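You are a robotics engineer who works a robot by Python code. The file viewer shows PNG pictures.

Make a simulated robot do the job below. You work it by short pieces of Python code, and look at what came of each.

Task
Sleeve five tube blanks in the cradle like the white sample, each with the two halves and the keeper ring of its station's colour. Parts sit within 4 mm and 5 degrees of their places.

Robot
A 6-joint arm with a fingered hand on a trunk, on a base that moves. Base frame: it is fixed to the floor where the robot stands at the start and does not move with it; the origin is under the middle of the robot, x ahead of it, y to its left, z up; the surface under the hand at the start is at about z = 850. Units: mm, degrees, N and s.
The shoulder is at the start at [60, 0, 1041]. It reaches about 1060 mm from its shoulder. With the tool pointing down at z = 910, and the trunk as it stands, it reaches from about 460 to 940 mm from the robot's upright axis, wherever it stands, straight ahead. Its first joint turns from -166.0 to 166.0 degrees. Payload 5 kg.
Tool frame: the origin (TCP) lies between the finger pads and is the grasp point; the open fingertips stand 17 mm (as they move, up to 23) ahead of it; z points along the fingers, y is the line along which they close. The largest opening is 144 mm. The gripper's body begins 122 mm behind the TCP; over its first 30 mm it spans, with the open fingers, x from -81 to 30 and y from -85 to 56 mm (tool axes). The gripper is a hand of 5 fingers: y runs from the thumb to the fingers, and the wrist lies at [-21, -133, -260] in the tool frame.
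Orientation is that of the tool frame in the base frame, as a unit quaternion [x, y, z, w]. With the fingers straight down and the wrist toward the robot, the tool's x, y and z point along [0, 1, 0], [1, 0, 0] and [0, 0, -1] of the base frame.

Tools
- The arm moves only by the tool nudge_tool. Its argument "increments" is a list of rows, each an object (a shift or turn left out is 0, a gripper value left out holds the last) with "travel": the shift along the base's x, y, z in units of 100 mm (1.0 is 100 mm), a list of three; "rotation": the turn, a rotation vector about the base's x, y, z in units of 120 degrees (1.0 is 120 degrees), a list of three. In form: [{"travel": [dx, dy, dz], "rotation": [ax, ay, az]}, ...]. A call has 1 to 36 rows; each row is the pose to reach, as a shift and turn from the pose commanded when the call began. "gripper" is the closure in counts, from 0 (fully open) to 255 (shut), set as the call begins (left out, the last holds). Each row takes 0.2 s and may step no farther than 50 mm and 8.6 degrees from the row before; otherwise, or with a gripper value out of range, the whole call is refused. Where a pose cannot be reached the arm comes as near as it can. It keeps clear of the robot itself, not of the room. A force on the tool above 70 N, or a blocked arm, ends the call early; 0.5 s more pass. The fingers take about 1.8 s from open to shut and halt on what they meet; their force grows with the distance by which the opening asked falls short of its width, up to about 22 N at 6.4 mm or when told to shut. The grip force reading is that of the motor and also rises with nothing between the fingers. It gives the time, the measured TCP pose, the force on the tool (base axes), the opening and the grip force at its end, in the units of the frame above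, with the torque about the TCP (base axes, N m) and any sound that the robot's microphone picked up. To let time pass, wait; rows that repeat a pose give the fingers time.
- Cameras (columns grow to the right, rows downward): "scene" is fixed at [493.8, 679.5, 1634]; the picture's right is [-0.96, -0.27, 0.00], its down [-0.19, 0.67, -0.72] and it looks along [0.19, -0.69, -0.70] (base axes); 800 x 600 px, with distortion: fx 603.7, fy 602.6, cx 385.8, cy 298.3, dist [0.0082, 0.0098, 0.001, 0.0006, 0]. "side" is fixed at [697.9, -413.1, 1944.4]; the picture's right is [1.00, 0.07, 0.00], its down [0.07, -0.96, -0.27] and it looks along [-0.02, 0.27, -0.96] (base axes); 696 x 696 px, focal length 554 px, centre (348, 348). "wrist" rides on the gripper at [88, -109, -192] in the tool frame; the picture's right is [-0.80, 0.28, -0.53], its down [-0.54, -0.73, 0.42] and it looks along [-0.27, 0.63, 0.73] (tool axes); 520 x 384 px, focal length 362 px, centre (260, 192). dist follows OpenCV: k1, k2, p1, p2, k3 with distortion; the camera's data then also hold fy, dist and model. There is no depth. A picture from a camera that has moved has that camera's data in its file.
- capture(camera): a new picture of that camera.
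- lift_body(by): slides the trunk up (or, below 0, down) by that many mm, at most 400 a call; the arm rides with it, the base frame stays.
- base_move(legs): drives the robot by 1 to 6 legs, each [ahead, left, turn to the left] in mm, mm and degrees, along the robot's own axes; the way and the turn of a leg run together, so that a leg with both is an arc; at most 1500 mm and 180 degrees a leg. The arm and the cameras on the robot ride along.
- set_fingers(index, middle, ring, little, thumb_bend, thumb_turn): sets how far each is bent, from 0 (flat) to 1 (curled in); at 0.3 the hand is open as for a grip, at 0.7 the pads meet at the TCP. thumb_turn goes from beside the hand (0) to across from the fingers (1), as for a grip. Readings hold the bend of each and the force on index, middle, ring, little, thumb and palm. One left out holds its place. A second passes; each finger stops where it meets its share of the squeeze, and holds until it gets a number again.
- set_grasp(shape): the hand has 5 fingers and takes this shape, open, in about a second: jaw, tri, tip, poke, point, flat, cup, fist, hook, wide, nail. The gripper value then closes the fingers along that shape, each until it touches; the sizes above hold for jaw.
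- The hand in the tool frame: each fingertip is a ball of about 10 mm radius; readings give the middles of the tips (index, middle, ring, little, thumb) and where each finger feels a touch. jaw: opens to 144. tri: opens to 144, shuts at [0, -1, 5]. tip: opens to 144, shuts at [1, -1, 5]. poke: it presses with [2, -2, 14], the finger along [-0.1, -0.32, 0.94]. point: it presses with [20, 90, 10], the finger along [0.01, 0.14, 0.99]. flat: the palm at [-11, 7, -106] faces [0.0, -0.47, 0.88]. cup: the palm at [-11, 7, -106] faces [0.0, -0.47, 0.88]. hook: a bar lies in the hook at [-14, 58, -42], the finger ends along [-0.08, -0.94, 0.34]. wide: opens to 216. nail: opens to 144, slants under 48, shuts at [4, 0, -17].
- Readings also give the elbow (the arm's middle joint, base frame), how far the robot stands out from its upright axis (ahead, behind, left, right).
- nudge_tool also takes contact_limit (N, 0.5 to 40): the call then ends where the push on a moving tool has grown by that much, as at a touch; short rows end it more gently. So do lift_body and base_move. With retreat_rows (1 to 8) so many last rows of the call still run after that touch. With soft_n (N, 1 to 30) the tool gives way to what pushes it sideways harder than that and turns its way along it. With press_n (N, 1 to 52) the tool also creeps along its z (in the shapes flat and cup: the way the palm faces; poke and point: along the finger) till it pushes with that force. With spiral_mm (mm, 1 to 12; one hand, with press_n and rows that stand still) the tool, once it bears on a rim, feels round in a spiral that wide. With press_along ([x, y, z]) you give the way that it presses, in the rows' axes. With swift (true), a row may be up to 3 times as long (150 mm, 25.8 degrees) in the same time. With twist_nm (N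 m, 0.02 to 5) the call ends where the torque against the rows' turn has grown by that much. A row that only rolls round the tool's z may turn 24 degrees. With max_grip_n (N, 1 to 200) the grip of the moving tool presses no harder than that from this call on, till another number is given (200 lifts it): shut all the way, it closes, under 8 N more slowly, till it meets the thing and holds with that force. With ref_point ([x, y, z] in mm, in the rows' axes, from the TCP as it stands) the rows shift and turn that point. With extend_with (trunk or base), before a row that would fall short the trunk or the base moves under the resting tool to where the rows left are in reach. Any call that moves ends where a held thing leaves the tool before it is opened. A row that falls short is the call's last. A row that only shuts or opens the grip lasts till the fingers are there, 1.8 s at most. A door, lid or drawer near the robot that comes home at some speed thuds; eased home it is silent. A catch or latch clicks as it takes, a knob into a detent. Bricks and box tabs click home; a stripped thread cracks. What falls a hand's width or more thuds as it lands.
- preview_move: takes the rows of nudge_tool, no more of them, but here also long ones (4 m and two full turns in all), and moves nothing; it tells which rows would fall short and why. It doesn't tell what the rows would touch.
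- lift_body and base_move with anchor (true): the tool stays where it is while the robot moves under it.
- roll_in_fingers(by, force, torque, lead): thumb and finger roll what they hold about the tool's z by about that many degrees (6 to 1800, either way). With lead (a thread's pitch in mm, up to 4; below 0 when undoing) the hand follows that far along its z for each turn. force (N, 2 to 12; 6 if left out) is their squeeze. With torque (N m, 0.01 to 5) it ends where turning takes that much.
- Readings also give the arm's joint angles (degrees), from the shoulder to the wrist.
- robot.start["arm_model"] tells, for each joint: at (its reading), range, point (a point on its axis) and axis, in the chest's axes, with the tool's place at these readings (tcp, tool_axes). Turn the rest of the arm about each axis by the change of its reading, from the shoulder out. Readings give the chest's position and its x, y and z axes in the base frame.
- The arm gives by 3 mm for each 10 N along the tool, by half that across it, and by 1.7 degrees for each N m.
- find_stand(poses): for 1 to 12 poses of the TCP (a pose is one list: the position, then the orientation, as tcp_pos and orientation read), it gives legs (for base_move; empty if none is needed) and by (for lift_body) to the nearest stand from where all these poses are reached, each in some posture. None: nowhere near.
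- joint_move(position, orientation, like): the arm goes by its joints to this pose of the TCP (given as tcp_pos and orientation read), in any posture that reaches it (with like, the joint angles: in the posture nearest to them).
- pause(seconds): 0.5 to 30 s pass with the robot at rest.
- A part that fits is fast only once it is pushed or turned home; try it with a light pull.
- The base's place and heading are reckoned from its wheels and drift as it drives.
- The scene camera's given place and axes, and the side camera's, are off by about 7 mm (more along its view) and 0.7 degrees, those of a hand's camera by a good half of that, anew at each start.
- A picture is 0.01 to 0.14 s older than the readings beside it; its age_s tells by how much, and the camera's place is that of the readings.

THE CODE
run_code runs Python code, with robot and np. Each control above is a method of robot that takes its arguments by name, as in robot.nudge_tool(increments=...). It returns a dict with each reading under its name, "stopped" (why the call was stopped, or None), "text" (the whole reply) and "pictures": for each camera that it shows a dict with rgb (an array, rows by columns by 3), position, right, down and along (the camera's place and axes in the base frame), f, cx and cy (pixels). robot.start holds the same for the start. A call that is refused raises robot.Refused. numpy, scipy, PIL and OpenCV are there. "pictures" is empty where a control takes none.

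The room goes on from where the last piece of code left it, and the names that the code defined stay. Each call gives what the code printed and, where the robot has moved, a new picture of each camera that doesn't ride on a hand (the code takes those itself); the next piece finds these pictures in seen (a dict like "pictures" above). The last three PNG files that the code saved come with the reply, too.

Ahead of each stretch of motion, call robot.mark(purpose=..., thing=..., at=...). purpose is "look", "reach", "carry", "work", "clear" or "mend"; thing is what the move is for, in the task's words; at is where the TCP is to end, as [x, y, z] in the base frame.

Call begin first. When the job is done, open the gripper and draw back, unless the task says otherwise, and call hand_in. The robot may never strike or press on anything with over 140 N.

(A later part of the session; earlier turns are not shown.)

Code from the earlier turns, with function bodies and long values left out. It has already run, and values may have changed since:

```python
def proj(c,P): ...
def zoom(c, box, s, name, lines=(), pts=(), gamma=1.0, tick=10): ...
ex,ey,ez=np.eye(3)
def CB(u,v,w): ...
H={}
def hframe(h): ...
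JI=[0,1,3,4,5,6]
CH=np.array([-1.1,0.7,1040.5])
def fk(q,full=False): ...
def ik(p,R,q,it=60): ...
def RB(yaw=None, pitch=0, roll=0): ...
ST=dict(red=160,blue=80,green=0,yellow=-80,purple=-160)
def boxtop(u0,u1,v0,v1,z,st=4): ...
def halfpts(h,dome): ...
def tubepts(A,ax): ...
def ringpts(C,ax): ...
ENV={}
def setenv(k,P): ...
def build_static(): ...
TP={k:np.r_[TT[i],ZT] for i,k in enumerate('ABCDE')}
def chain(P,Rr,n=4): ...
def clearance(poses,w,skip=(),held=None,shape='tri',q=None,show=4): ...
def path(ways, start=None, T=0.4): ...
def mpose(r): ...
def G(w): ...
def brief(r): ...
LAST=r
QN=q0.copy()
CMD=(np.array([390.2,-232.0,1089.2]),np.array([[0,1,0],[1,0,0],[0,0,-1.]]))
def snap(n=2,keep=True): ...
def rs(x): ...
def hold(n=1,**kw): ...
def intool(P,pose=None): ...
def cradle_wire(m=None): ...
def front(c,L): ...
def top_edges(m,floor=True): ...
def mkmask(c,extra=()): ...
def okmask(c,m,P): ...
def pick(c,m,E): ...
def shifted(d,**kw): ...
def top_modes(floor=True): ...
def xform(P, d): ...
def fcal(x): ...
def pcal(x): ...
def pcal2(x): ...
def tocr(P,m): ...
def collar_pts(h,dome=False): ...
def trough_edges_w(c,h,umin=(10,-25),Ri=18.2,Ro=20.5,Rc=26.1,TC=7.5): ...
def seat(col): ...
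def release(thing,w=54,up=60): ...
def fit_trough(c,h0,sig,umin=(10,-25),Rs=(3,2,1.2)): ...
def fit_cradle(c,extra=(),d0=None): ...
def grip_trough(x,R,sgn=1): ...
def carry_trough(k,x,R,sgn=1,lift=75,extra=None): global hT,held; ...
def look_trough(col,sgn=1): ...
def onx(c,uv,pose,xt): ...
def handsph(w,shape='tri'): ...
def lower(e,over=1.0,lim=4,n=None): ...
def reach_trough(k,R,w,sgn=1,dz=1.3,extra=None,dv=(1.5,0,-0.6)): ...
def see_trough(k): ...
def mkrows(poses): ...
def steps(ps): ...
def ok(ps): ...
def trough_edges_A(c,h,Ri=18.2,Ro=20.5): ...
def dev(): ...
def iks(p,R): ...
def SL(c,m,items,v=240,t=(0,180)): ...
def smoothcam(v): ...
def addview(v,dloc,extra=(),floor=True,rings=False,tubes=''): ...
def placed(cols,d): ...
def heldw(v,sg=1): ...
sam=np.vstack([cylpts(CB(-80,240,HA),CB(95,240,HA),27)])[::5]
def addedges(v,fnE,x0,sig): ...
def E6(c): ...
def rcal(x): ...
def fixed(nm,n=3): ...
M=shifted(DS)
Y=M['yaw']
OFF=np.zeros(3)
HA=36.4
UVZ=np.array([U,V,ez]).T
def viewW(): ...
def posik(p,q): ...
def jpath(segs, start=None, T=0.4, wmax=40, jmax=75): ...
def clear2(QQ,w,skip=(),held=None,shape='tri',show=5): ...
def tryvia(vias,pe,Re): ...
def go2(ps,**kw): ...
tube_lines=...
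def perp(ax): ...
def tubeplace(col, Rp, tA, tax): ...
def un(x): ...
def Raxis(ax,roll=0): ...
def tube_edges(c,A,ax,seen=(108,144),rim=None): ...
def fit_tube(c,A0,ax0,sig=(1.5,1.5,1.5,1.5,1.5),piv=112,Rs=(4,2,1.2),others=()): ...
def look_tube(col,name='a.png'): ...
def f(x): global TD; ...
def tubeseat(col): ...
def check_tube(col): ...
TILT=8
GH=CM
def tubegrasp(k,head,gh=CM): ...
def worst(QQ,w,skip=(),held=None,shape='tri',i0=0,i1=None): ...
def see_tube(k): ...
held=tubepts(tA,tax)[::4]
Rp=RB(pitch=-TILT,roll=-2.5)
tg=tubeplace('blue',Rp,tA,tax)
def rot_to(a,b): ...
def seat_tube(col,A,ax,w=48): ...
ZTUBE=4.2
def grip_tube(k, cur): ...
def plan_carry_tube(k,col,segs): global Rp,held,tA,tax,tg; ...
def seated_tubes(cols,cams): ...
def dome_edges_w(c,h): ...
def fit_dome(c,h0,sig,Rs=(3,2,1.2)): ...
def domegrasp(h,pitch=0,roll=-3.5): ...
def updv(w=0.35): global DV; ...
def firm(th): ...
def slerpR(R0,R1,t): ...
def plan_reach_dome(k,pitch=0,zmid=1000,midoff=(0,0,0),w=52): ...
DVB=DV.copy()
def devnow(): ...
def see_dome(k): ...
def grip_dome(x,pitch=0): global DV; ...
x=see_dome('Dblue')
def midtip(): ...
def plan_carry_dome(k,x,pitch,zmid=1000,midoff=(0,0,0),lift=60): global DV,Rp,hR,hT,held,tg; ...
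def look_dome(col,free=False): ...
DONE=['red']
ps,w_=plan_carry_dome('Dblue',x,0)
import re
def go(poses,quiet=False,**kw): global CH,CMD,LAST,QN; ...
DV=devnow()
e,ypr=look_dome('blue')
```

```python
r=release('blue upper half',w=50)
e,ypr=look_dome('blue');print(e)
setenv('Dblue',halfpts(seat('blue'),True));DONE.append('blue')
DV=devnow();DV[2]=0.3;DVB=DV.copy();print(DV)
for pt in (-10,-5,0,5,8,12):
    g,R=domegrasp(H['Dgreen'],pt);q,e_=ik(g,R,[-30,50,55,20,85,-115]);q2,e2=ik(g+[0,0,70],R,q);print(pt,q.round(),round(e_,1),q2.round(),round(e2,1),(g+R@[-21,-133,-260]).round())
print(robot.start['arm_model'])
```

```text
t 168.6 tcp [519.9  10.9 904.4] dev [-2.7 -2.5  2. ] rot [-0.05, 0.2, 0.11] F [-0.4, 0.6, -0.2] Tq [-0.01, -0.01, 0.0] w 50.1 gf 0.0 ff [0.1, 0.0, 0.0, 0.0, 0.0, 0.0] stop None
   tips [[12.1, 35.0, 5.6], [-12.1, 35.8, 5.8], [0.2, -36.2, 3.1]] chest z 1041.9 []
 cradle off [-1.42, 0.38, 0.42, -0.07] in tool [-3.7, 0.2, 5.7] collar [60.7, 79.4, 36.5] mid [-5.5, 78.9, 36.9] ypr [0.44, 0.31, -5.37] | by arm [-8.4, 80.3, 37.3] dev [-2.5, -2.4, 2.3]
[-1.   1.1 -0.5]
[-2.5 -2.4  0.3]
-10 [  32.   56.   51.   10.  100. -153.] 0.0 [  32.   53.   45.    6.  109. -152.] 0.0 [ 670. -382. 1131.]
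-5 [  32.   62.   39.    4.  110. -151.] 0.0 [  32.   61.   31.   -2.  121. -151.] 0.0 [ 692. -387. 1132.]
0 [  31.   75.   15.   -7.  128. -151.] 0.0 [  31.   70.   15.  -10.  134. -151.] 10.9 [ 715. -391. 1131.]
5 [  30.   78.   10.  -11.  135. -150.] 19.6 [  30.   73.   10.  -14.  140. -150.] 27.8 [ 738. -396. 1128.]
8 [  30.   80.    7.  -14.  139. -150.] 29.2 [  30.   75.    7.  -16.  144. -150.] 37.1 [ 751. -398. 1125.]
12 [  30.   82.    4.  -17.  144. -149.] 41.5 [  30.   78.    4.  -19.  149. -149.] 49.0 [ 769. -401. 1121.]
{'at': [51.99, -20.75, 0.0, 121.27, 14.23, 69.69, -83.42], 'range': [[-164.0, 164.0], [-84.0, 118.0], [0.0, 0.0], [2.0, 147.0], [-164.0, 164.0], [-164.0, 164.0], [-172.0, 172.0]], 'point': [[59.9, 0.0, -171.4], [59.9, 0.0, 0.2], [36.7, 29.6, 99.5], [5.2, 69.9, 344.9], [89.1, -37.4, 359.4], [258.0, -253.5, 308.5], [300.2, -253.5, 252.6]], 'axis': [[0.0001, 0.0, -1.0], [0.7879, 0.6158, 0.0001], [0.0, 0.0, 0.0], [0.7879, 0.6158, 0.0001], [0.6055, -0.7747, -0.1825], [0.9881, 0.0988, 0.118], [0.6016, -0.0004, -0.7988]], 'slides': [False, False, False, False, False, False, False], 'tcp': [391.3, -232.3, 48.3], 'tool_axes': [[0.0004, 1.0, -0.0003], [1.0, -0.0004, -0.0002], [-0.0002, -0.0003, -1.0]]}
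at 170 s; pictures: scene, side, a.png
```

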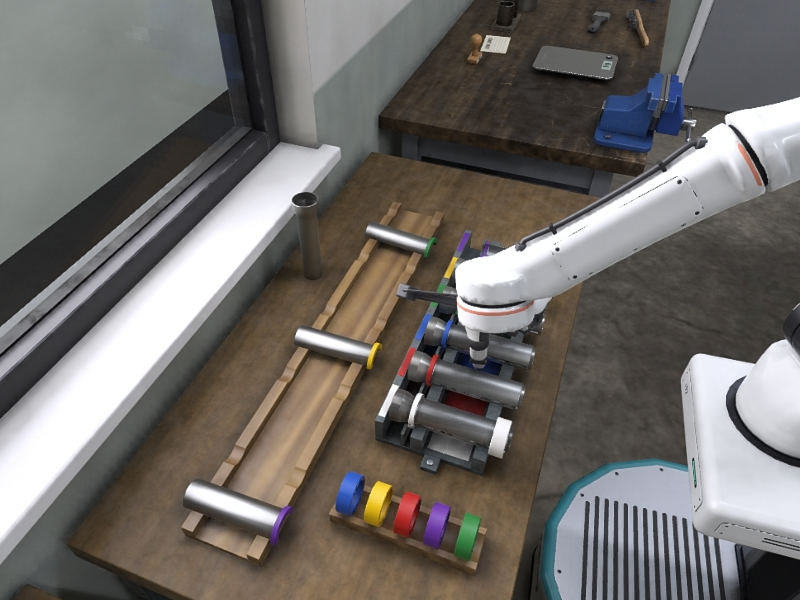

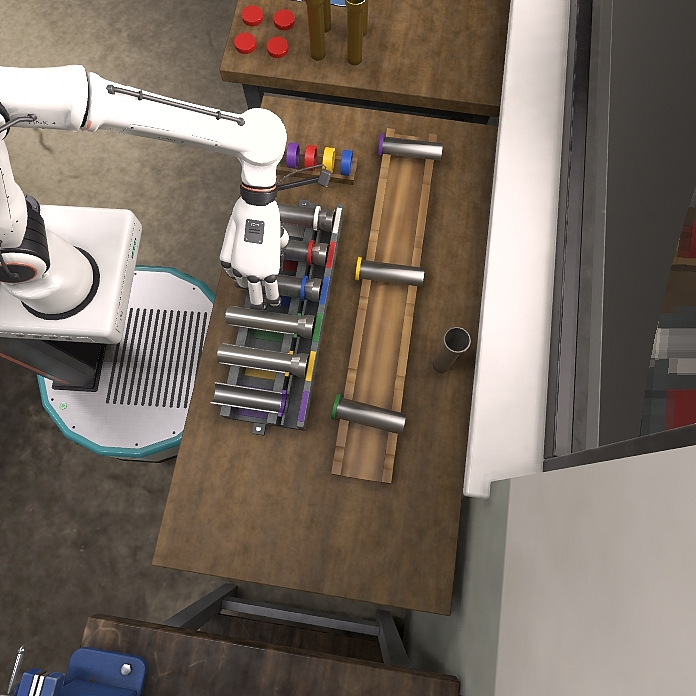

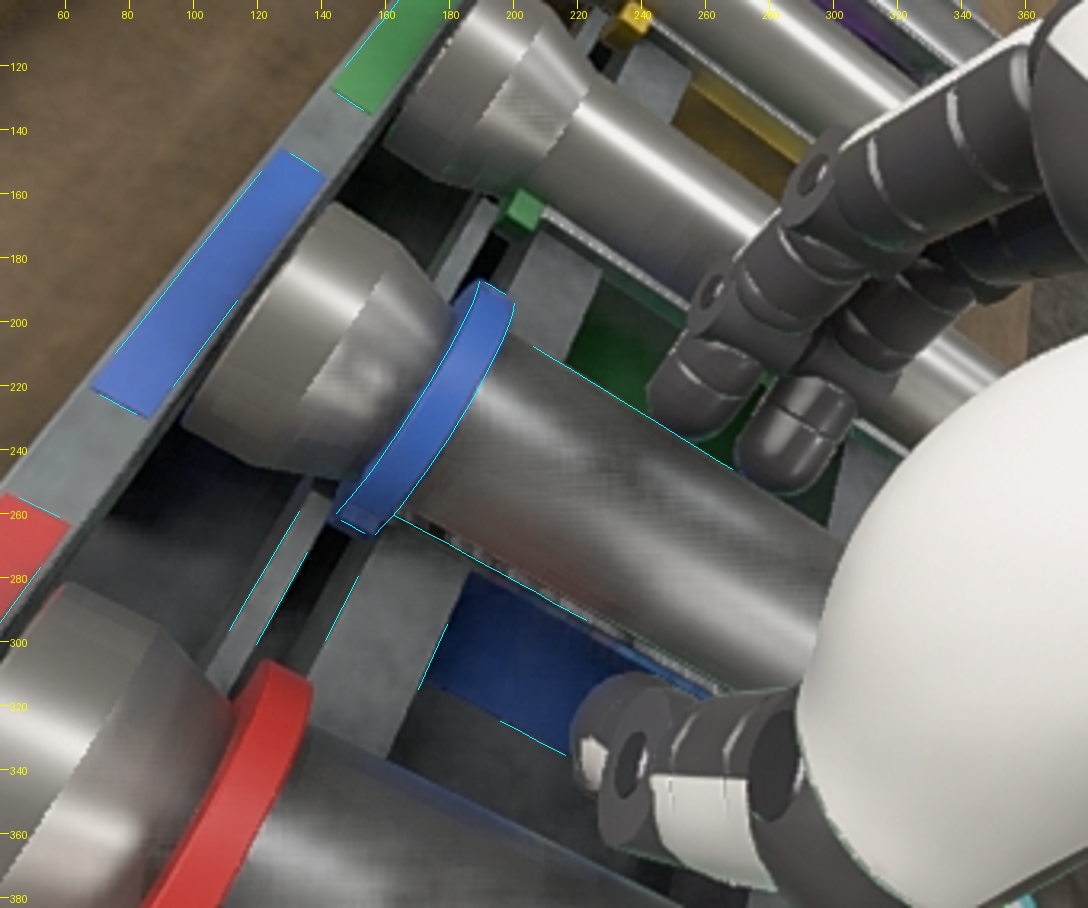

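```python
v,c=viewW()
zoom(c,(130,230,290,340),7,'a.png',gamma=0.6,tick=10)
s2=fixed('scene',2);u=proj(s2,CB(-6,120,HA))[0];zoom(s2,(u[0]-75,u[1]-45,u[0]+75,u[1]+75),7,'b.png',gamma=.7)
```

```text
at 170 s; pictures: a.png, b.png
```

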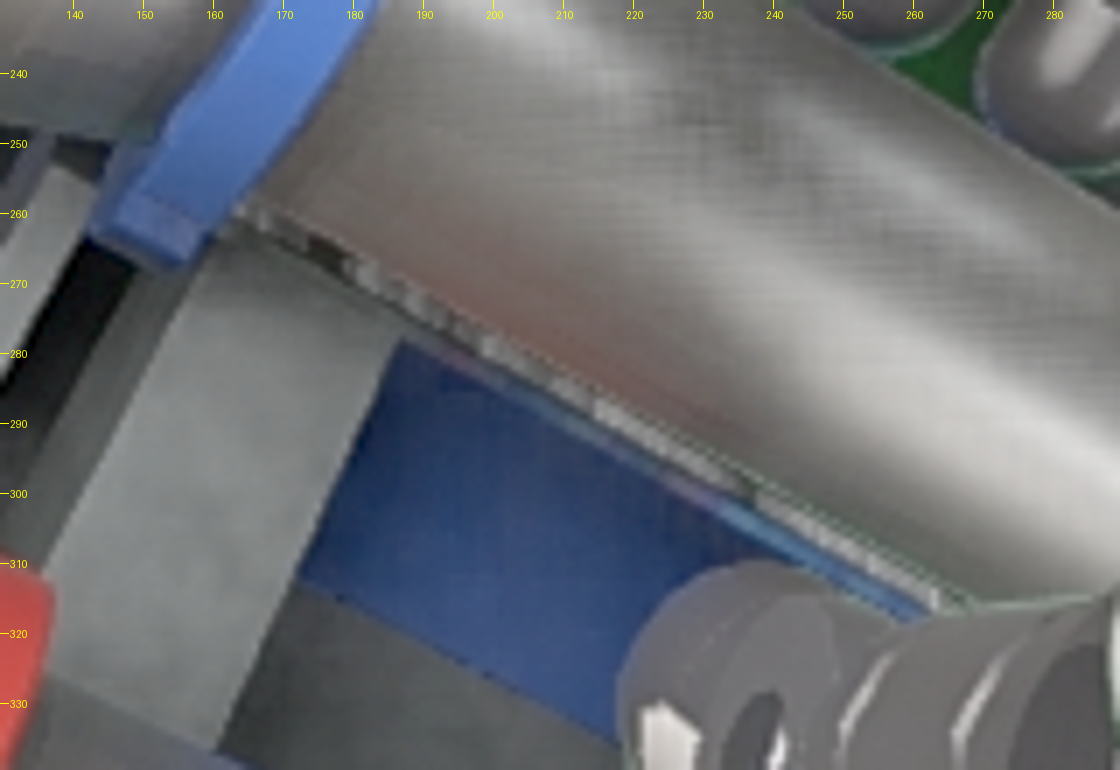

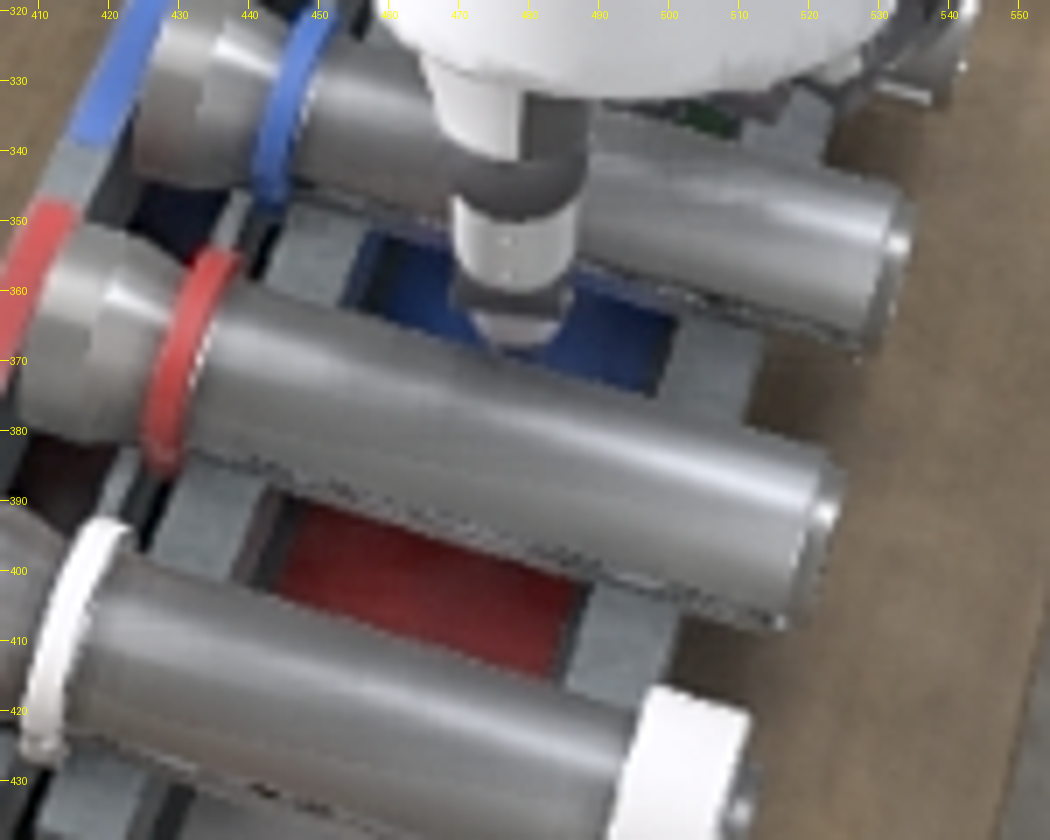

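```python
PT=-6
ps,w_,g=plan_reach_dome('Dgreen',PT,zmid=990)
if w_>8 and ok(ps):
    robot.mark(purpose='reach',thing='green upper half',at=g.round(1).tolist())
    r=go2(ps)
    x=see_dome('Dgreen')
```

```text
rows 29 q min [ -20.   -3.   39.  -67.   26. -151.] max [ 32.  60. 122.  33. 112. 105.] | near: [('Dblue', (3.0, 0.0, [12.0, 35.0, 6.0])), ('Tblue', (3.8, 0.0, [12.0, 35.0, 6.0])), ('Dred', (5.5, 0.0, [0.0, -45.0, -13.0])), ('tube_blue', (6.2, 0.0, [-12.0, 35.0, 6.0])), ('tube_green', (6.7, 0.0, [-12.0, 57.0, -9.0])), ('Dgreen', (7.6, 28.0, [0.0, -37.0, 4.0])), ('tube_red', (8.5, 0.0, [0.0, -45.0, -13.0])), ('Tred', (8.7, 0.0, [0.0, -40.0, -2.0]))]
 worst 7.6
at 170 s; pictures: none, as the robot has not moved
```

```python
if ok(ps):
    robot.mark(purpose='reach',thing='green upper half',at=g.round(1).tolist())
    r=go2(ps)
    x=see_dome('Dgreen')
```

```text
every row is in reach (np.float64(23.4), np.float64(8.17))
 t 176.3 tcp [ 725.1 -241.7  899.7] dev [-0.7 -2.8  0.5] rot [0.25, 0.33, -0.15] F [0.6, 0.1, -0.4] Tq [-0.02, -0.05, 0.03] w 50.1 gf 0.1 ff [0.0, 0.0, 0.1, 0.1, 0.0, 0.1] stop None
   tips [[12.1, 35.0, 5.6], [-11.8, 36.6, 6.1], [0.2, -36.2, 3.1]] chest z 1040.6 []
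 dome off [0.69, -0.45, -0.0, 0.43, 0.02, 0.0] dev [-1.6 -2.5  1.2]
at 176 s; pictures: scene, side, b.png
```

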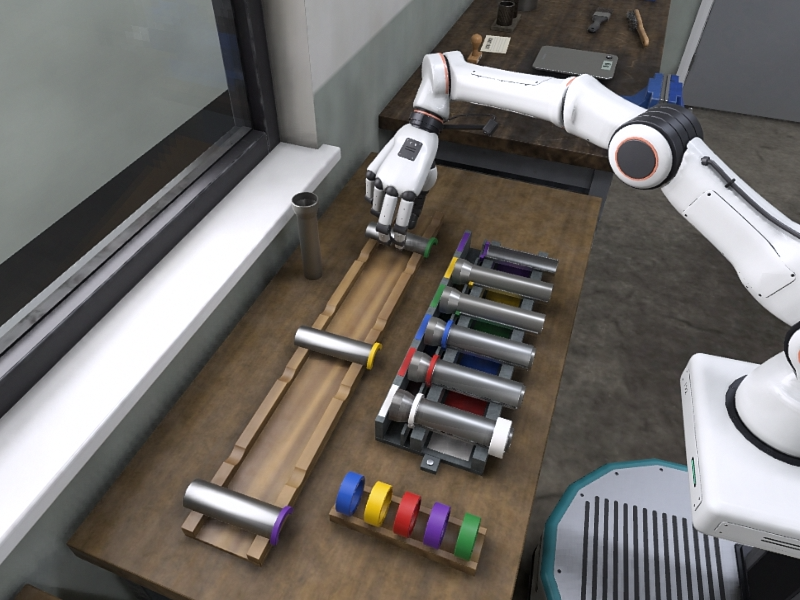

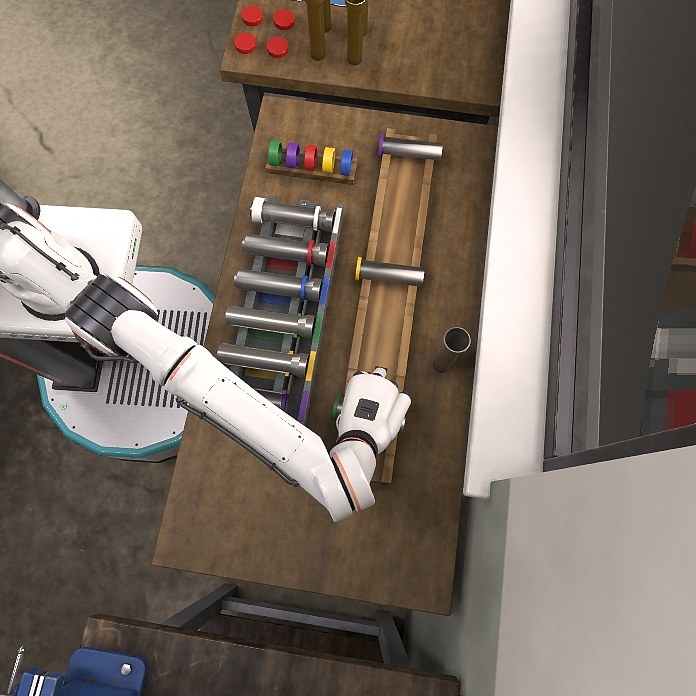

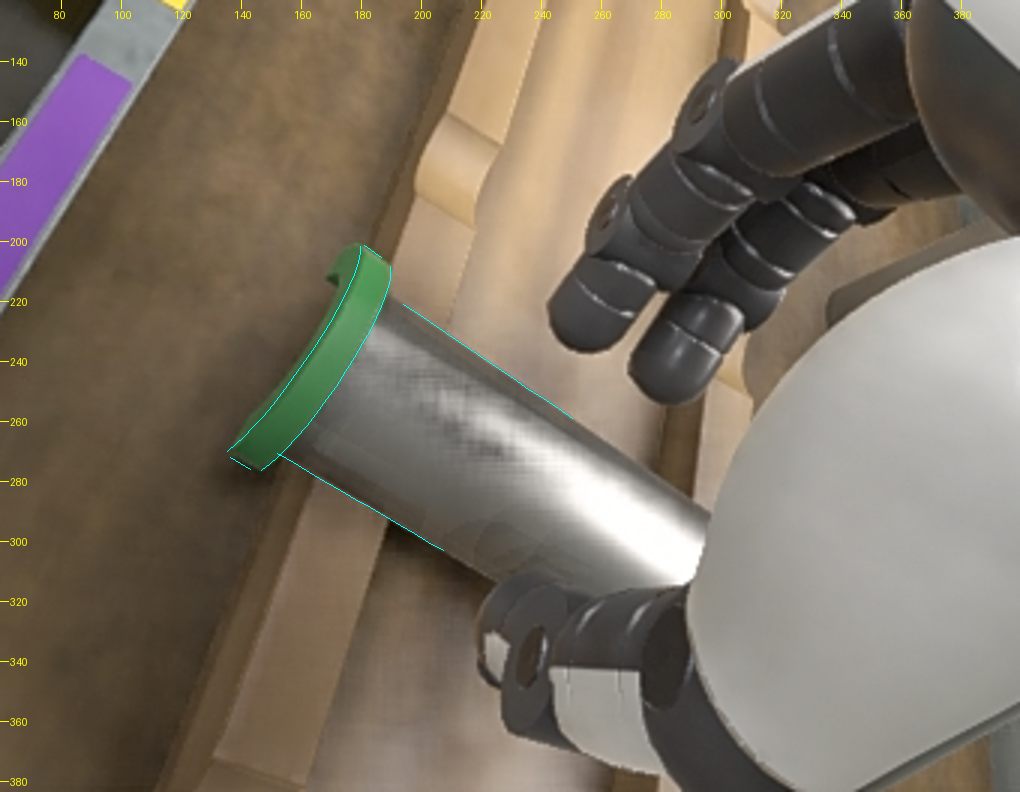

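```python
r=grip_dome(x,PT)
DVB=np.array([-1.8,-2.6,0.8])
ps,w_=plan_carry_dome('Dgreen',x,PT,zmid=985)
if w_>8 and ok(ps) and firm(9) and min(LAST['finger forces'][:2])>2:
    robot.mark(purpose='carry',thing='green upper half',at=tg.round(1).tolist())
    r=go2(ps);DV=DVB.copy()
    e,ypr=look_dome('green');print(e)
```

```text
t 177.3 tcp [ 723.  -240.5  879.6] dev [-2.6 -1.1  1.3] rot [-0.26, 0.14, -0.04] F [-0.3, -0.3, -0.1] Tq [0.0, 0.02, 0.01] w 50.1 gf 0.0 ff [0.1, 0.0, 0.0, 0.0, 0.0, 0.1] stop None
   tips [[12.1, 35.0, 5.6], [-11.8, 36.6, 6.1], [0.2, -36.2, 3.1]] chest z 1040.7 []
 t 178.8 tcp [ 722.3 -241.   878.6] dev [-3.3 -1.6  0.3] rot [-0.14, 0.12, -0.03] F [0.3, -0.1, -0.1] Tq [-0.02, -0.01, 0.0] w 37.6 gf 12.1 ff [5.6, 5.1, 0.0, 0.0, 10.6, 0.1] stop None
   tips [[12.6, 27.9, 5.7], [-13.0, 28.3, 4.6], [-1.0, -30.1, 5.0]] chest z 1040.6 ['touch: [[12.5, 19.7, 4.0], [-11.5, 19.6, 5.8], -, -, [0.5, -21.7, 2.7]]']
 at [-1.7  0.8 -0.9]
 rows 30 q min [ -10.   -3.   40.  -67.   25. -152.] max [ 32.  61. 122.  33. 110.  93.] | near: [('held-rack', (3.1, 0.0)), ('tube_green', (4.2, 29.0, [12.0, 29.0, 6.0])), ('held-tube_green', (6.3, 29.0)), ('Tgreen', (7.1, 29.0, [12.0, 29.0, 6.0])), ('held-Tgreen', (15.4, 29.0)), ('table', (16.2, 0.0, [0.0, -31.0, 4.0])), ('Dblue', (16.8, 29.0, [0.0, -37.0, -8.0])), ('rack', (17.0, 0.0, [12.0, 29.0, 6.0]))]
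 worst 38.3 hT [-5.6 -1.   6. ]
  every row is in reach (np.float64(21.5), np.float64(7.97))
 t 185.9 tcp [514.4 -68.1 919.5] dev [-2.6 -1.3  1. ] rot [-0.0, 0.05, -0.16] F [-0.4, -0.3, -2.4] Tq [0.04, -0.01, 0.02] w 36.9 gf 12.1 ff [5.4, 4.8, 0.0, 0.0, 10.5, 0.0] stop None
   tips [[12.6, 27.9, 5.7], [-12.0, 27.8, 5.0], [-1.0, -30.1, 5.0]] chest z 1040.6 ['touch: [[12.3, 19.5, 5.1], [-11.7, 20.5, 5.7], -, -, [0.0, -21.6, 2.8]]']
 cradle off [-0.47, -0.44, 0.63, 0.06] in tool [-3.9, 1.2, 6.0] collar [60.9, -0.2, 53.0] mid [-5.3, -0.5, 51.9] ypr [0.22, -0.91, -2.52] | by arm [-7.4, 1.2, 52.6] dev [-2.5, -1.7, 0.9]
[ -1.2   0.5 -15.5]
at 186 s; pictures: scene, side, a.png
```

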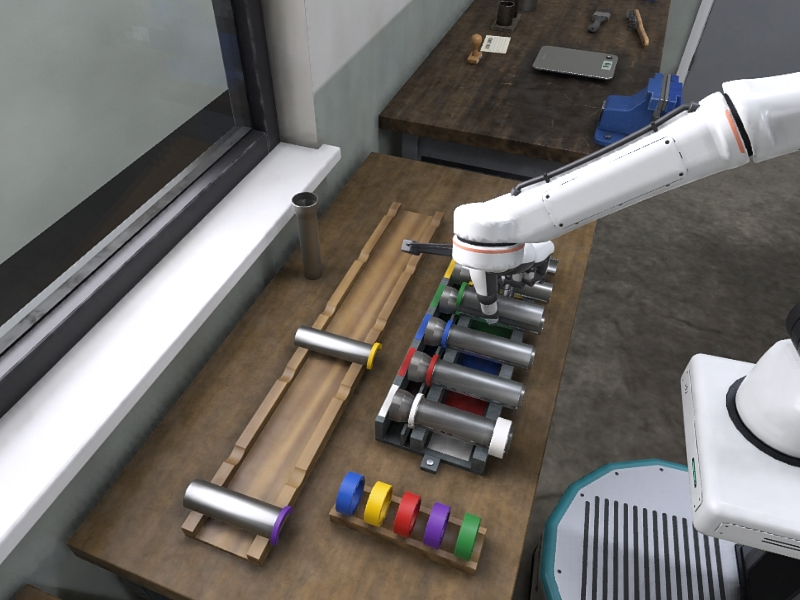

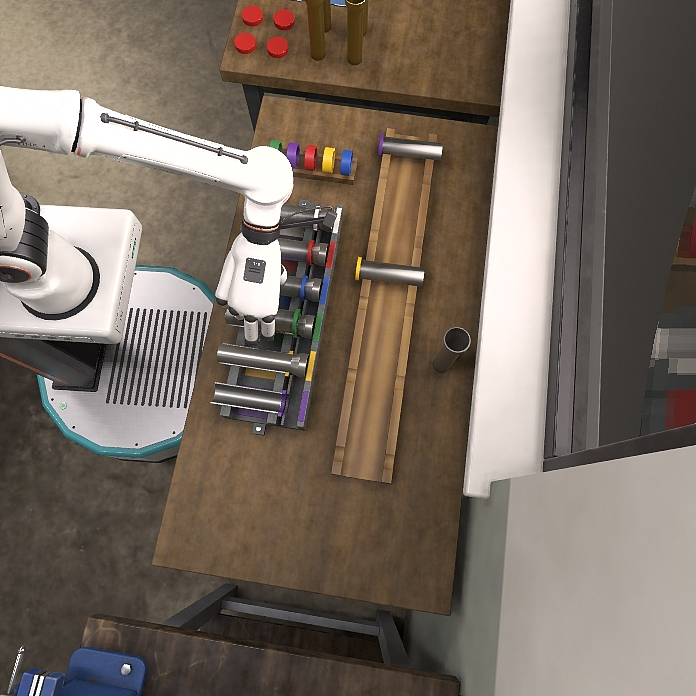

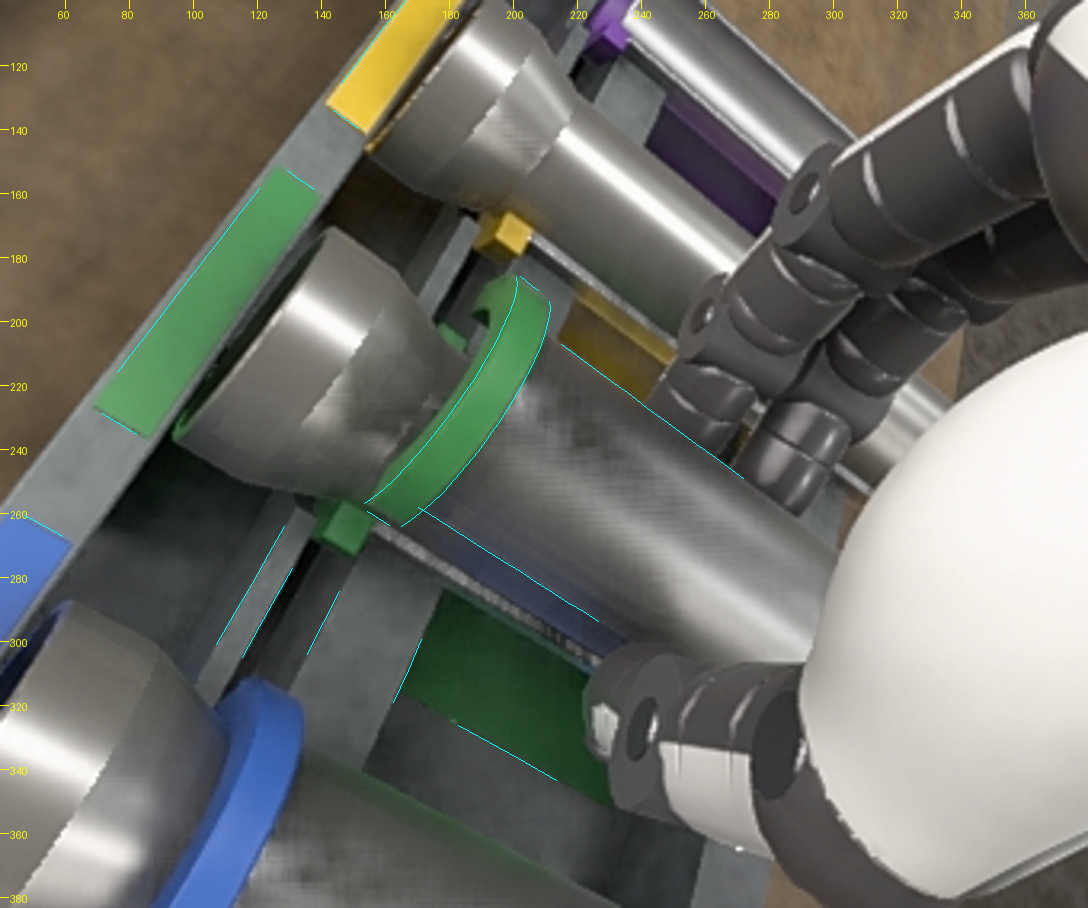

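```python
DV=devnow()
r=lower([-0.3,-0.4,-16.0],over=0.7,lim=4)
e,ypr=look_dome('green');print(e)
if abs(e[0])<2 and abs(e[1])<2 and e[2]>-2:
    r=release('green upper half',w=50)
    e,ypr=look_dome('green');print(e)
    setenv('Dgreen',halfpts(seat('green'),True));DONE.append('green')
print(TILT,ZTUBE,GH,TP)
```

```text
t 187.1 tcp [515.4 -69.4 903.4] dev [-1.3 -2.2  1.6] rot [-0.0, 0.05, -0.16] F [-0.1, 1.0, -0.9] Tq [0.02, 0.02, 0.03] w 36.9 gf 11.3 ff [5.2, 4.8, 0.0, 0.1, 10.7, 0.0] stop None
   tips [[10.8, 27.0, 4.5], [-12.0, 27.8, 5.0], [-1.0, -30.1, 5.0]] chest z 1040.7 ['touch: [[12.1, 19.6, 4.6], [-11.8, 19.9, 5.9], -, -, [0.2, -22.4, 3.8]]']
   tcp in cradle [-0.1, -0.65, 41.89]
 cradle off [0.32, 0.16, -0.2, -0.02] in tool [-4.9, 0.1, 6.0] collar [60.3, -0.6, 36.4] mid [-5.9, -1.2, 36.7] ypr [0.54, 0.22, -5.75] | by arm [-6.3, 0.0, 36.5] dev [-1.9, -2.4, 1.7]
[-0.6  1.2 -0.3]
 t 188.6 tcp [514.6 -68.3 902.9] dev [-2.1 -1.1  1.1] rot [-0.0, 0.05, -0.16] F [-0.4, -0.6, 0.2] Tq [0.03, 0.01, -0.01] w 49.6 gf 0.1 ff [0.0, 0.0, 0.0, 0.0, 0.1, 0.0] stop None
   tips [[11.9, 35.3, 6.1], [-11.8, 34.7, 6.0], [-0.7, -35.6, 3.7]] chest z 1040.7 []
 cradle off [-0.33, 0.12, -0.2, -0.04] in tool [-4.9, 1.6, 6.1] collar [60.0, -1.2, 35.9] mid [-6.2, -1.7, 36.2] ypr [0.45, 0.24, -8.42] | by arm [-7.2, 1.1, 36.0] dev [-2.2, -1.5, 1.4]
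[-0.3  1.7  0.2]
8 4.2 91 {'A': array([668.7, 415.3, 851.3]), 'B': array([580.2, 405.2, 851.3]), 'C': array([ 872.1, -125.4,  851.3]), 'D': array([ 665.4, -441.3,  851.3]), 'E': array([ 826.6, -485.6,  851.3])}
at 189 s; pictures: scene, side, a.png
```

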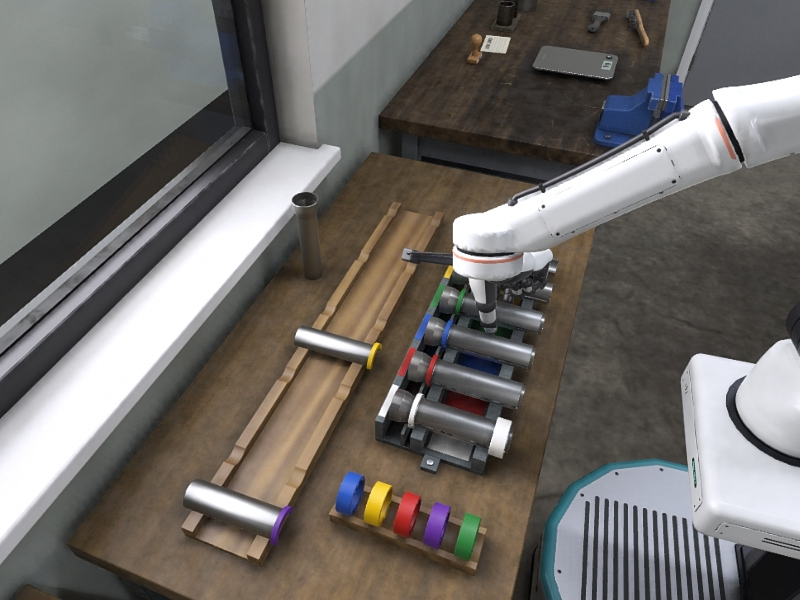

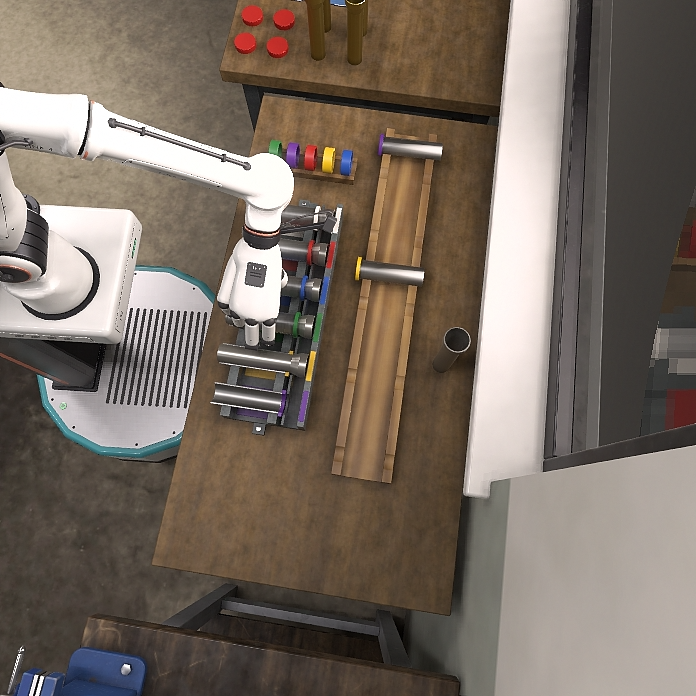

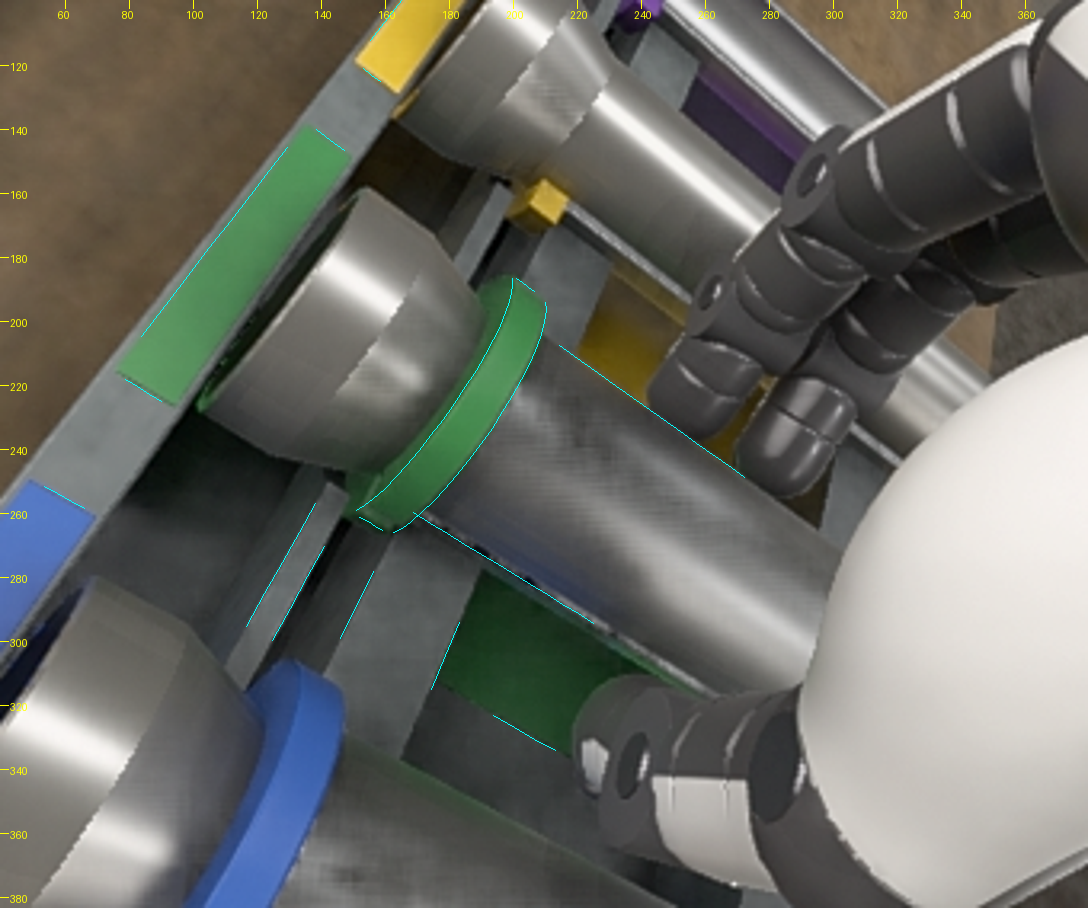

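```python
DV=np.array([-2.0,-1.8,1.1]);DVB=DV.copy()
for tl in (10,13,16):
  for hd in (-15,-5,5,15):
    TILT=tl;g,R=tubegrasp('C',hd,91);q,e_=ik(g,R,[0,40,102,60,-62,75]);q2,e2=ik(g-70*R[:,2],R,q)
    print(tl,hd,q.round(),round(e_,1),end=' ');clear2(np.array([q2,q]),60,skip=('tubeC',),show=4)
```

```text
10 -15 [ -7.  49.  89.  93. -75.  65.] 0.0  rows 2 q min [-10.  40.  89.  93. -80.  65.] max [ -7.  49. 104.  94. -75.  72.] | near: [('tube_red', (-2.9, 0.5, 'arm')), ('Dred', (1.3, 0.0, 'arm')), ('rack', (7.0, 1.0, [-64.0, 27.0, -66.0])), ('cradle', (10.3, 1.0, 'arm'))]
10 -5 [ -3.  45.  97.  75. -67.  71.] 0.0  rows 2 q min [ -4.  36.  97.  75. -72.  71.] max [ -3.  45. 112.  75. -67.  77.] | near: [('tube_blue', (-4.0, 1.0, 'arm')), ('Dblue', (0.4, 0.5, 'arm')), ('rack', (7.0, 1.0, [-64.0, 27.0, -66.0])), ('cradle', (8.3, 0.0, [-57.0, -26.0, -151.0]))]
10 5 [  2.  42. 102.  56. -61.  78.] 0.0  rows 2 q min [  2.  34. 102.  54. -66.  78.] max [  3.  42. 116.  56. -61.  85.] | near: [('tube_blue', (-6.3, 1.0, 'arm')), ('Dblue', (-6.2, 1.0, 'arm')), ('tube_green', (2.0, 0.0, [-45.0, -60.0, -168.0])), ('rack', (7.1, 1.0, [-64.0, 27.0, -66.0]))]
10 15 [  7.  41. 104.  35. -57.  88.] 0.0  rows 2 q min [  7.  33. 104.  32. -62.  88.] max [ 10.  41. 117.  35. -57.  93.] | near: [('Dgreen', (-10.2, 1.0, 'arm')), ('tube_green', (-8.0, 1.0, 'arm')), ('tube_yellow', (7.8, 0.0, [-49.0, -49.0, -162.0])), ('rack', (7.9, 1.0, [-64.0, 29.0, -78.0]))]
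13 -15 [ -7.  47.  89.  94. -73.  60.] 0.0  rows 2 q min [ -9.  38.  89.  94. -77.  60.] max [ -7.  47. 104.  96. -73.  66.] | near: [('rack', (11.3, 1.0, [-64.0, 27.0, -66.0])), ('tube_red', (11.8, 1.0, 'arm')), ('Dred', (16.6, 0.5, 'arm')), ('cradle', (20.3, 0.0, [-61.0, -15.0, -145.0]))]
13 -5 [ -3.  43.  97.  77. -64.  66.] 0.0  rows 2 q min [ -4.  34.  97.  76. -68.  66.] max [ -3.  43. 111.  77. -64.  72.] | near: [('tube_blue', (9.1, 1.0, 'arm')), ('rack', (11.3, 1.0, [-64.0, 27.0, -66.0])), ('Dblue', (15.3, 0.5, [-21.0, -125.0, -249.0])), ('tube_green', (15.7, 0.0, [-53.0, -38.0, -156.0]))]
13 5 [  2.  41. 102.  57. -58.  73.] 0.0  rows 2 q min [  2.  32. 102.  55. -61.  73.] max [  3.  41. 116.  57. -58.  79.] | near: [('tube_blue', (6.9, 1.0, 'arm')), ('Dblue', (7.0, 1.0, 'arm')), ('rack', (11.3, 1.0, [-64.0, 27.0, -66.0])), ('tube_green', (13.3, 0.0, [-45.0, -60.0, -168.0]))]
13 15 [  7.  39. 105.  36. -53.  83.] 0.0  rows 2 q min [  7.  31. 105.  32. -57.  83.] max [ 10.  39. 117.  36. -53.  89.] | near: [('Dgreen', (3.6, 1.0, 'arm')), ('tube_green', (5.4, 1.0, 'arm')), ('rack', (11.6, 1.0, [-64.0, 27.0, -66.0])), ('tube_yellow', (16.0, 0.0, [-49.0, -49.0, -162.0]))]
16 -15 [ -7.  46.  89.  97. -70.  55.] 0.0  rows 2 q min [ -9.  37.  89.  97. -74.  55.] max [ -7.  46. 103.  97. -70.  61.] | near: [('rack', (15.8, 1.0, [-64.0, 27.0, -66.0])), ('tube_red', (25.2, 1.0, 'arm')), ('cradle', (29.3, 0.0, [-61.0, -15.0, -145.0])), ('Dred', (32.2, 0.5, 'arm'))]
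16 -5 [ -3.  42.  97.  79. -61.  60.] 0.0  rows 2 q min [ -4.  32.  97.  78. -64.  60.] max [ -3.  42. 111.  79. -61.  65.] | near: [('rack', (15.6, 1.0, [-64.0, 27.0, -66.0])), ('tube_blue', (22.2, 1.0, 'arm')), ('tube_green', (23.0, 0.0, [-57.0, -26.0, -151.0])), ('cradle', (26.2, 0.0, [-61.0, -15.0, -145.0]))]
16 5 [  2.  39. 102.  59. -54.  68.] 0.0  rows 2 q min [  2.  30. 102.  56. -57.  68.] max [  3.  39. 116.  59. -54.  73.] | near: [('rack', (15.6, 1.0, [-64.0, 27.0, -66.0])), ('tube_blue', (20.2, 1.0, 'arm')), ('Dblue', (20.4, 1.0, 'arm')), ('tube_green', (25.2, 0.0, [-49.0, -49.0, -162.0]))]
16 15 [  7.  38. 104.  37. -49.  78.] 0.0  rows 2 q min [  7.  29. 104.  32. -52.  78.] max [ 10.  38. 117.  37. -49.  83.] | near: [('rack', (15.7, 1.0, [-64.0, 27.0, -66.0])), ('Dgreen', (17.4, 1.0, 'arm')), ('tube_green', (18.8, 1.0, [-21.0, -116.0, -238.0])), ('wall', (24.1, 1.0, [12.0, 39.0, 6.0]))]
at 189 s; pictures: none, as the robot has not moved
```

```python
TILT=14;HD=-7
g,R=tubegrasp('C',HD,91);gc=g-DV;p0=CMD[0];z=R[:,2]
best=None
for up in (40,70):
  for bul in (0,30,60):
    ps,QQ=jpath([('L',p0+[0,0,32],None,90),('L',p0+[15,-2,70],None,170),('J',gc-85*z+[0,0,up*0.5],R,230,[-4,33,110,80,-66,68],[0,0,bul]),('L',gc-40*z,R,130),('L',gc,R,70)],wmax=39,jmax=85)
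    print(up,bul,worst(QQ,50,i0=3,skip=('tubeC',)),len(ps),end=' ');clear2(QQ[3:],50,show=4)
s2=fixed('scene',2);d2=fixed('side',2)
u=proj(s2,TP['C']+[0,0,90])[0];zoom(s2,(u[0]-40,u[1]-55,u[0]+40,u[1]+55),8,'b.png',lines=tube_lines(s2,TP['C'],ez),gamma=.8)
u=proj(d2,TP['C']+[0,0,90])[0];zoom(d2,(u[0]-40,u[1]-40,u[0]+40,u[1]+40),10,'c.png',lines=tube_lines(d2,TP['C'],ez),gamma=.8)
```

```text
40 0 11.7 25  rows 22 q min [ -8.   1.  95. -66. -68.  62.] max [ 14.  44. 128.  82.  96.  85.] | near: [('tubeC', (5.8, 21.0, [-12.0, 34.0, 6.0])), ('rack', (11.7, 21.0, [-64.0, 27.0, -66.0])), ('tube_blue', (16.9, 21.0, 'arm')), ('tube_yellow', (17.6, 12.0, [-61.0, 34.0, -122.0]))]
40 30 11.7 25  rows 22 q min [ -8.  -2.  95. -66. -68.  62.] max [ 14.  44. 128.  82.  96.  85.] | near: [('tubeC', (5.8, 21.0, [-12.0, 34.0, 6.0])), ('rack', (11.7, 21.0, [-64.0, 27.0, -66.0])), ('tube_blue', (16.9, 21.0, 'arm')), ('tube_red', (18.1, 21.0, 'arm'))]
40 60 11.7 25  rows 22 q min [ -8.  -5.  95. -66. -68.  62.] max [ 14.  44. 129.  82.  96.  85.] | near: [('tubeC', (5.8, 21.0, [-12.0, 34.0, 6.0])), ('rack', (11.7, 21.0, [-64.0, 27.0, -66.0])), ('tube_blue', (16.9, 21.0, 'arm')), ('tube_red', (18.1, 21.0, 'arm'))]
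70 0 11.7 26  rows 23 q min [ -8.   1.  95. -66. -67.  62.] max [ 14.  44. 128.  82.  96.  85.] | near: [('tubeC', (5.8, 22.0, [-12.0, 34.0, 6.0])), ('rack', (11.7, 22.0, [-64.0, 27.0, -66.0])), ('tube_blue', (16.9, 22.0, 'arm')), ('tube_red', (18.1, 22.0, 'arm'))]
70 30 11.7 26  rows 23 q min [ -8.  -3.  95. -66. -67.  62.] max [ 14.  44. 128.  82.  96.  85.] | near: [('tubeC', (5.8, 22.0, [-12.0, 34.0, 6.0])), ('rack', (11.7, 22.0, [-64.0, 27.0, -66.0])), ('tube_blue', (16.9, 22.0, 'arm')), ('tube_red', (18.1, 22.0, 'arm'))]
70 60 11.7 26  rows 23 q min [ -8.  -6.  95. -66. -67.  62.] max [ 14.  44. 128.  82.  96.  85.] | near: [('tubeC', (5.8, 22.0, [-12.0, 34.0, 6.0])), ('rack', (11.7, 22.0, [-64.0, 27.0, -66.0])), ('tube_blue', (16.9, 22.0, 'arm')), ('tube_red', (18.1, 22.0, 'arm'))]
at 189 s; pictures: b.png, c.png
```

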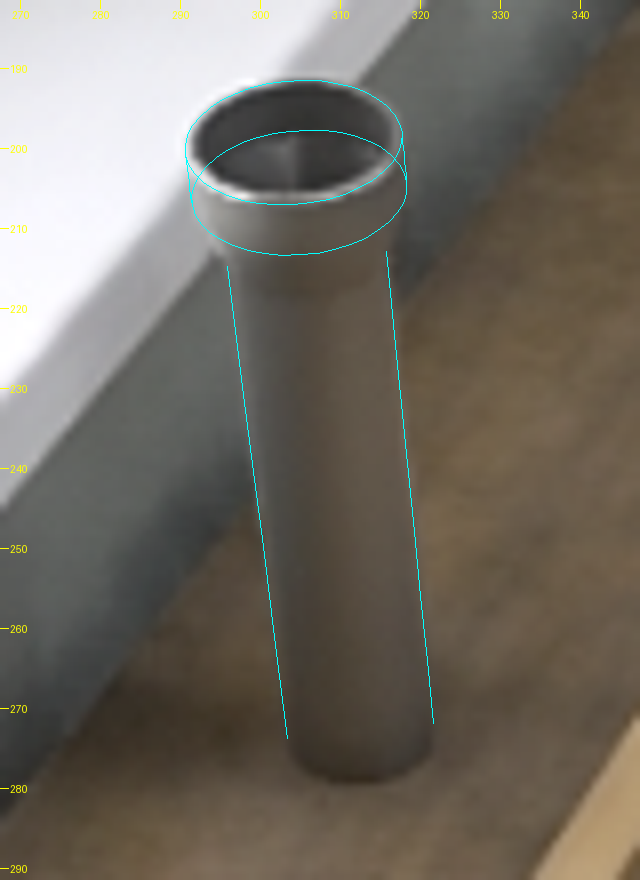

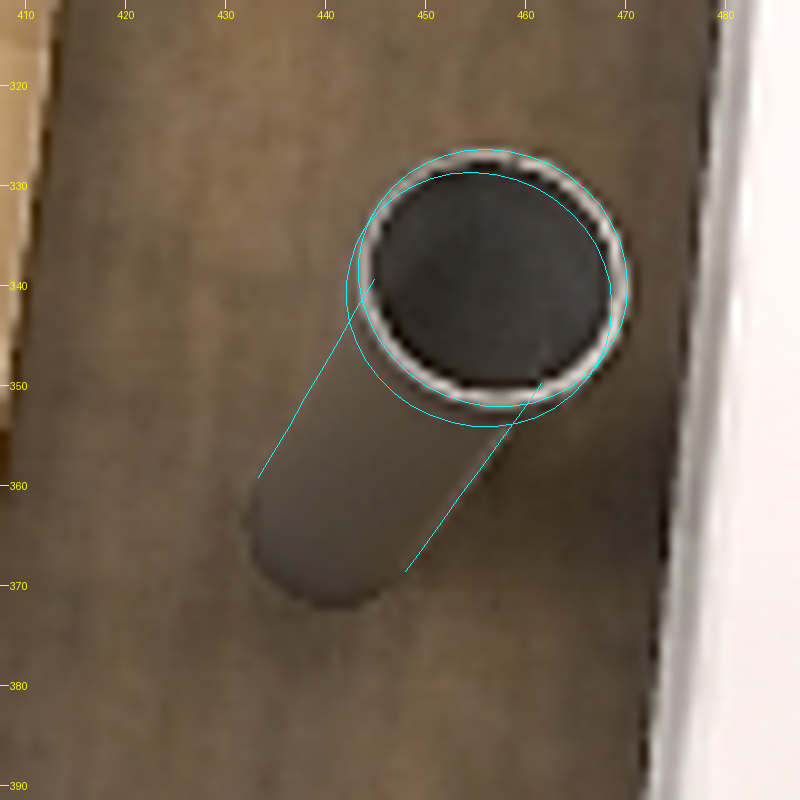

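```python
ps,QQ=jpath([('L',p0+[0,0,32],None,90),('L',p0+[15,-2,70],None,170),('J',gc-85*z+[0,0,20],R,230,[-4,33,110,80,-66,68],[0,0,25]),('L',gc-40*z,R,130),('L',gc,R,70)],wmax=39,jmax=85)
clear2(QQ,54,show=6)
if ok(ps) and worst(QQ,54,i0=3,skip=('tubeC',))>9:
    robot.mark(purpose='reach',thing='tube blank for the purple station',at=g.round(1).tolist())
    r=go2(ps,gripper=G(54));print(QN,QQ[-1].round(1),devnow())
    see_tube('C')
```

```text
rows 25 q min [-10.  -2.  95. -67. -68.  62.] max [ 14.  44. 128.  82.  96.  94.] | near: [('Dgreen', (4.6, 0.0, [12.0, 36.0, 6.0])), ('Tgreen', (4.9, 0.0, [12.0, 36.0, 6.0])), ('Dblue', (5.1, 0.0, [0.0, -46.0, -13.0])), ('tube_yellow', (6.1, 0.0, [-12.0, 57.0, -9.0])), ('tube_green', (7.6, 0.0, [12.0, 36.0, 6.0])), ('tubeC', (7.8, 24.0, [-12.0, 36.0, 6.0]))]
  every row is in reach (np.float64(23.9), np.float64(8.44))
 t 194.1 tcp [ 868.9 -125.9  941.7] dev [-1.  -1.8 -0.5] rot [0.11, -0.09, -0.04] F [1.0, 0.1, -0.2] Tq [0.01, 0.0, -0.02] w 52.7 gf 0.2 ff [0.0, 0.0, 0.0, 0.1, 0.1, 0.0] stop None
   tips [[12.4, 37.7, 5.6], [-12.0, 36.4, 6.6], [-0.2, -38.4, 3.5]] chest z 1040.8 []
[ -3.8  43.4  95.8  81.1 -64.7  62.7] [ -4.   43.9  95.3  81.5 -64.8  62.3] [-0.9 -1.5  0.6]
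 tube off [-0.8 -0.8 -1. ] in tool [ 0.1 -0.   2.4] model in tool [ 1.3 -0.9  2.9]
at 194 s; pictures: scene, side, a.png
```

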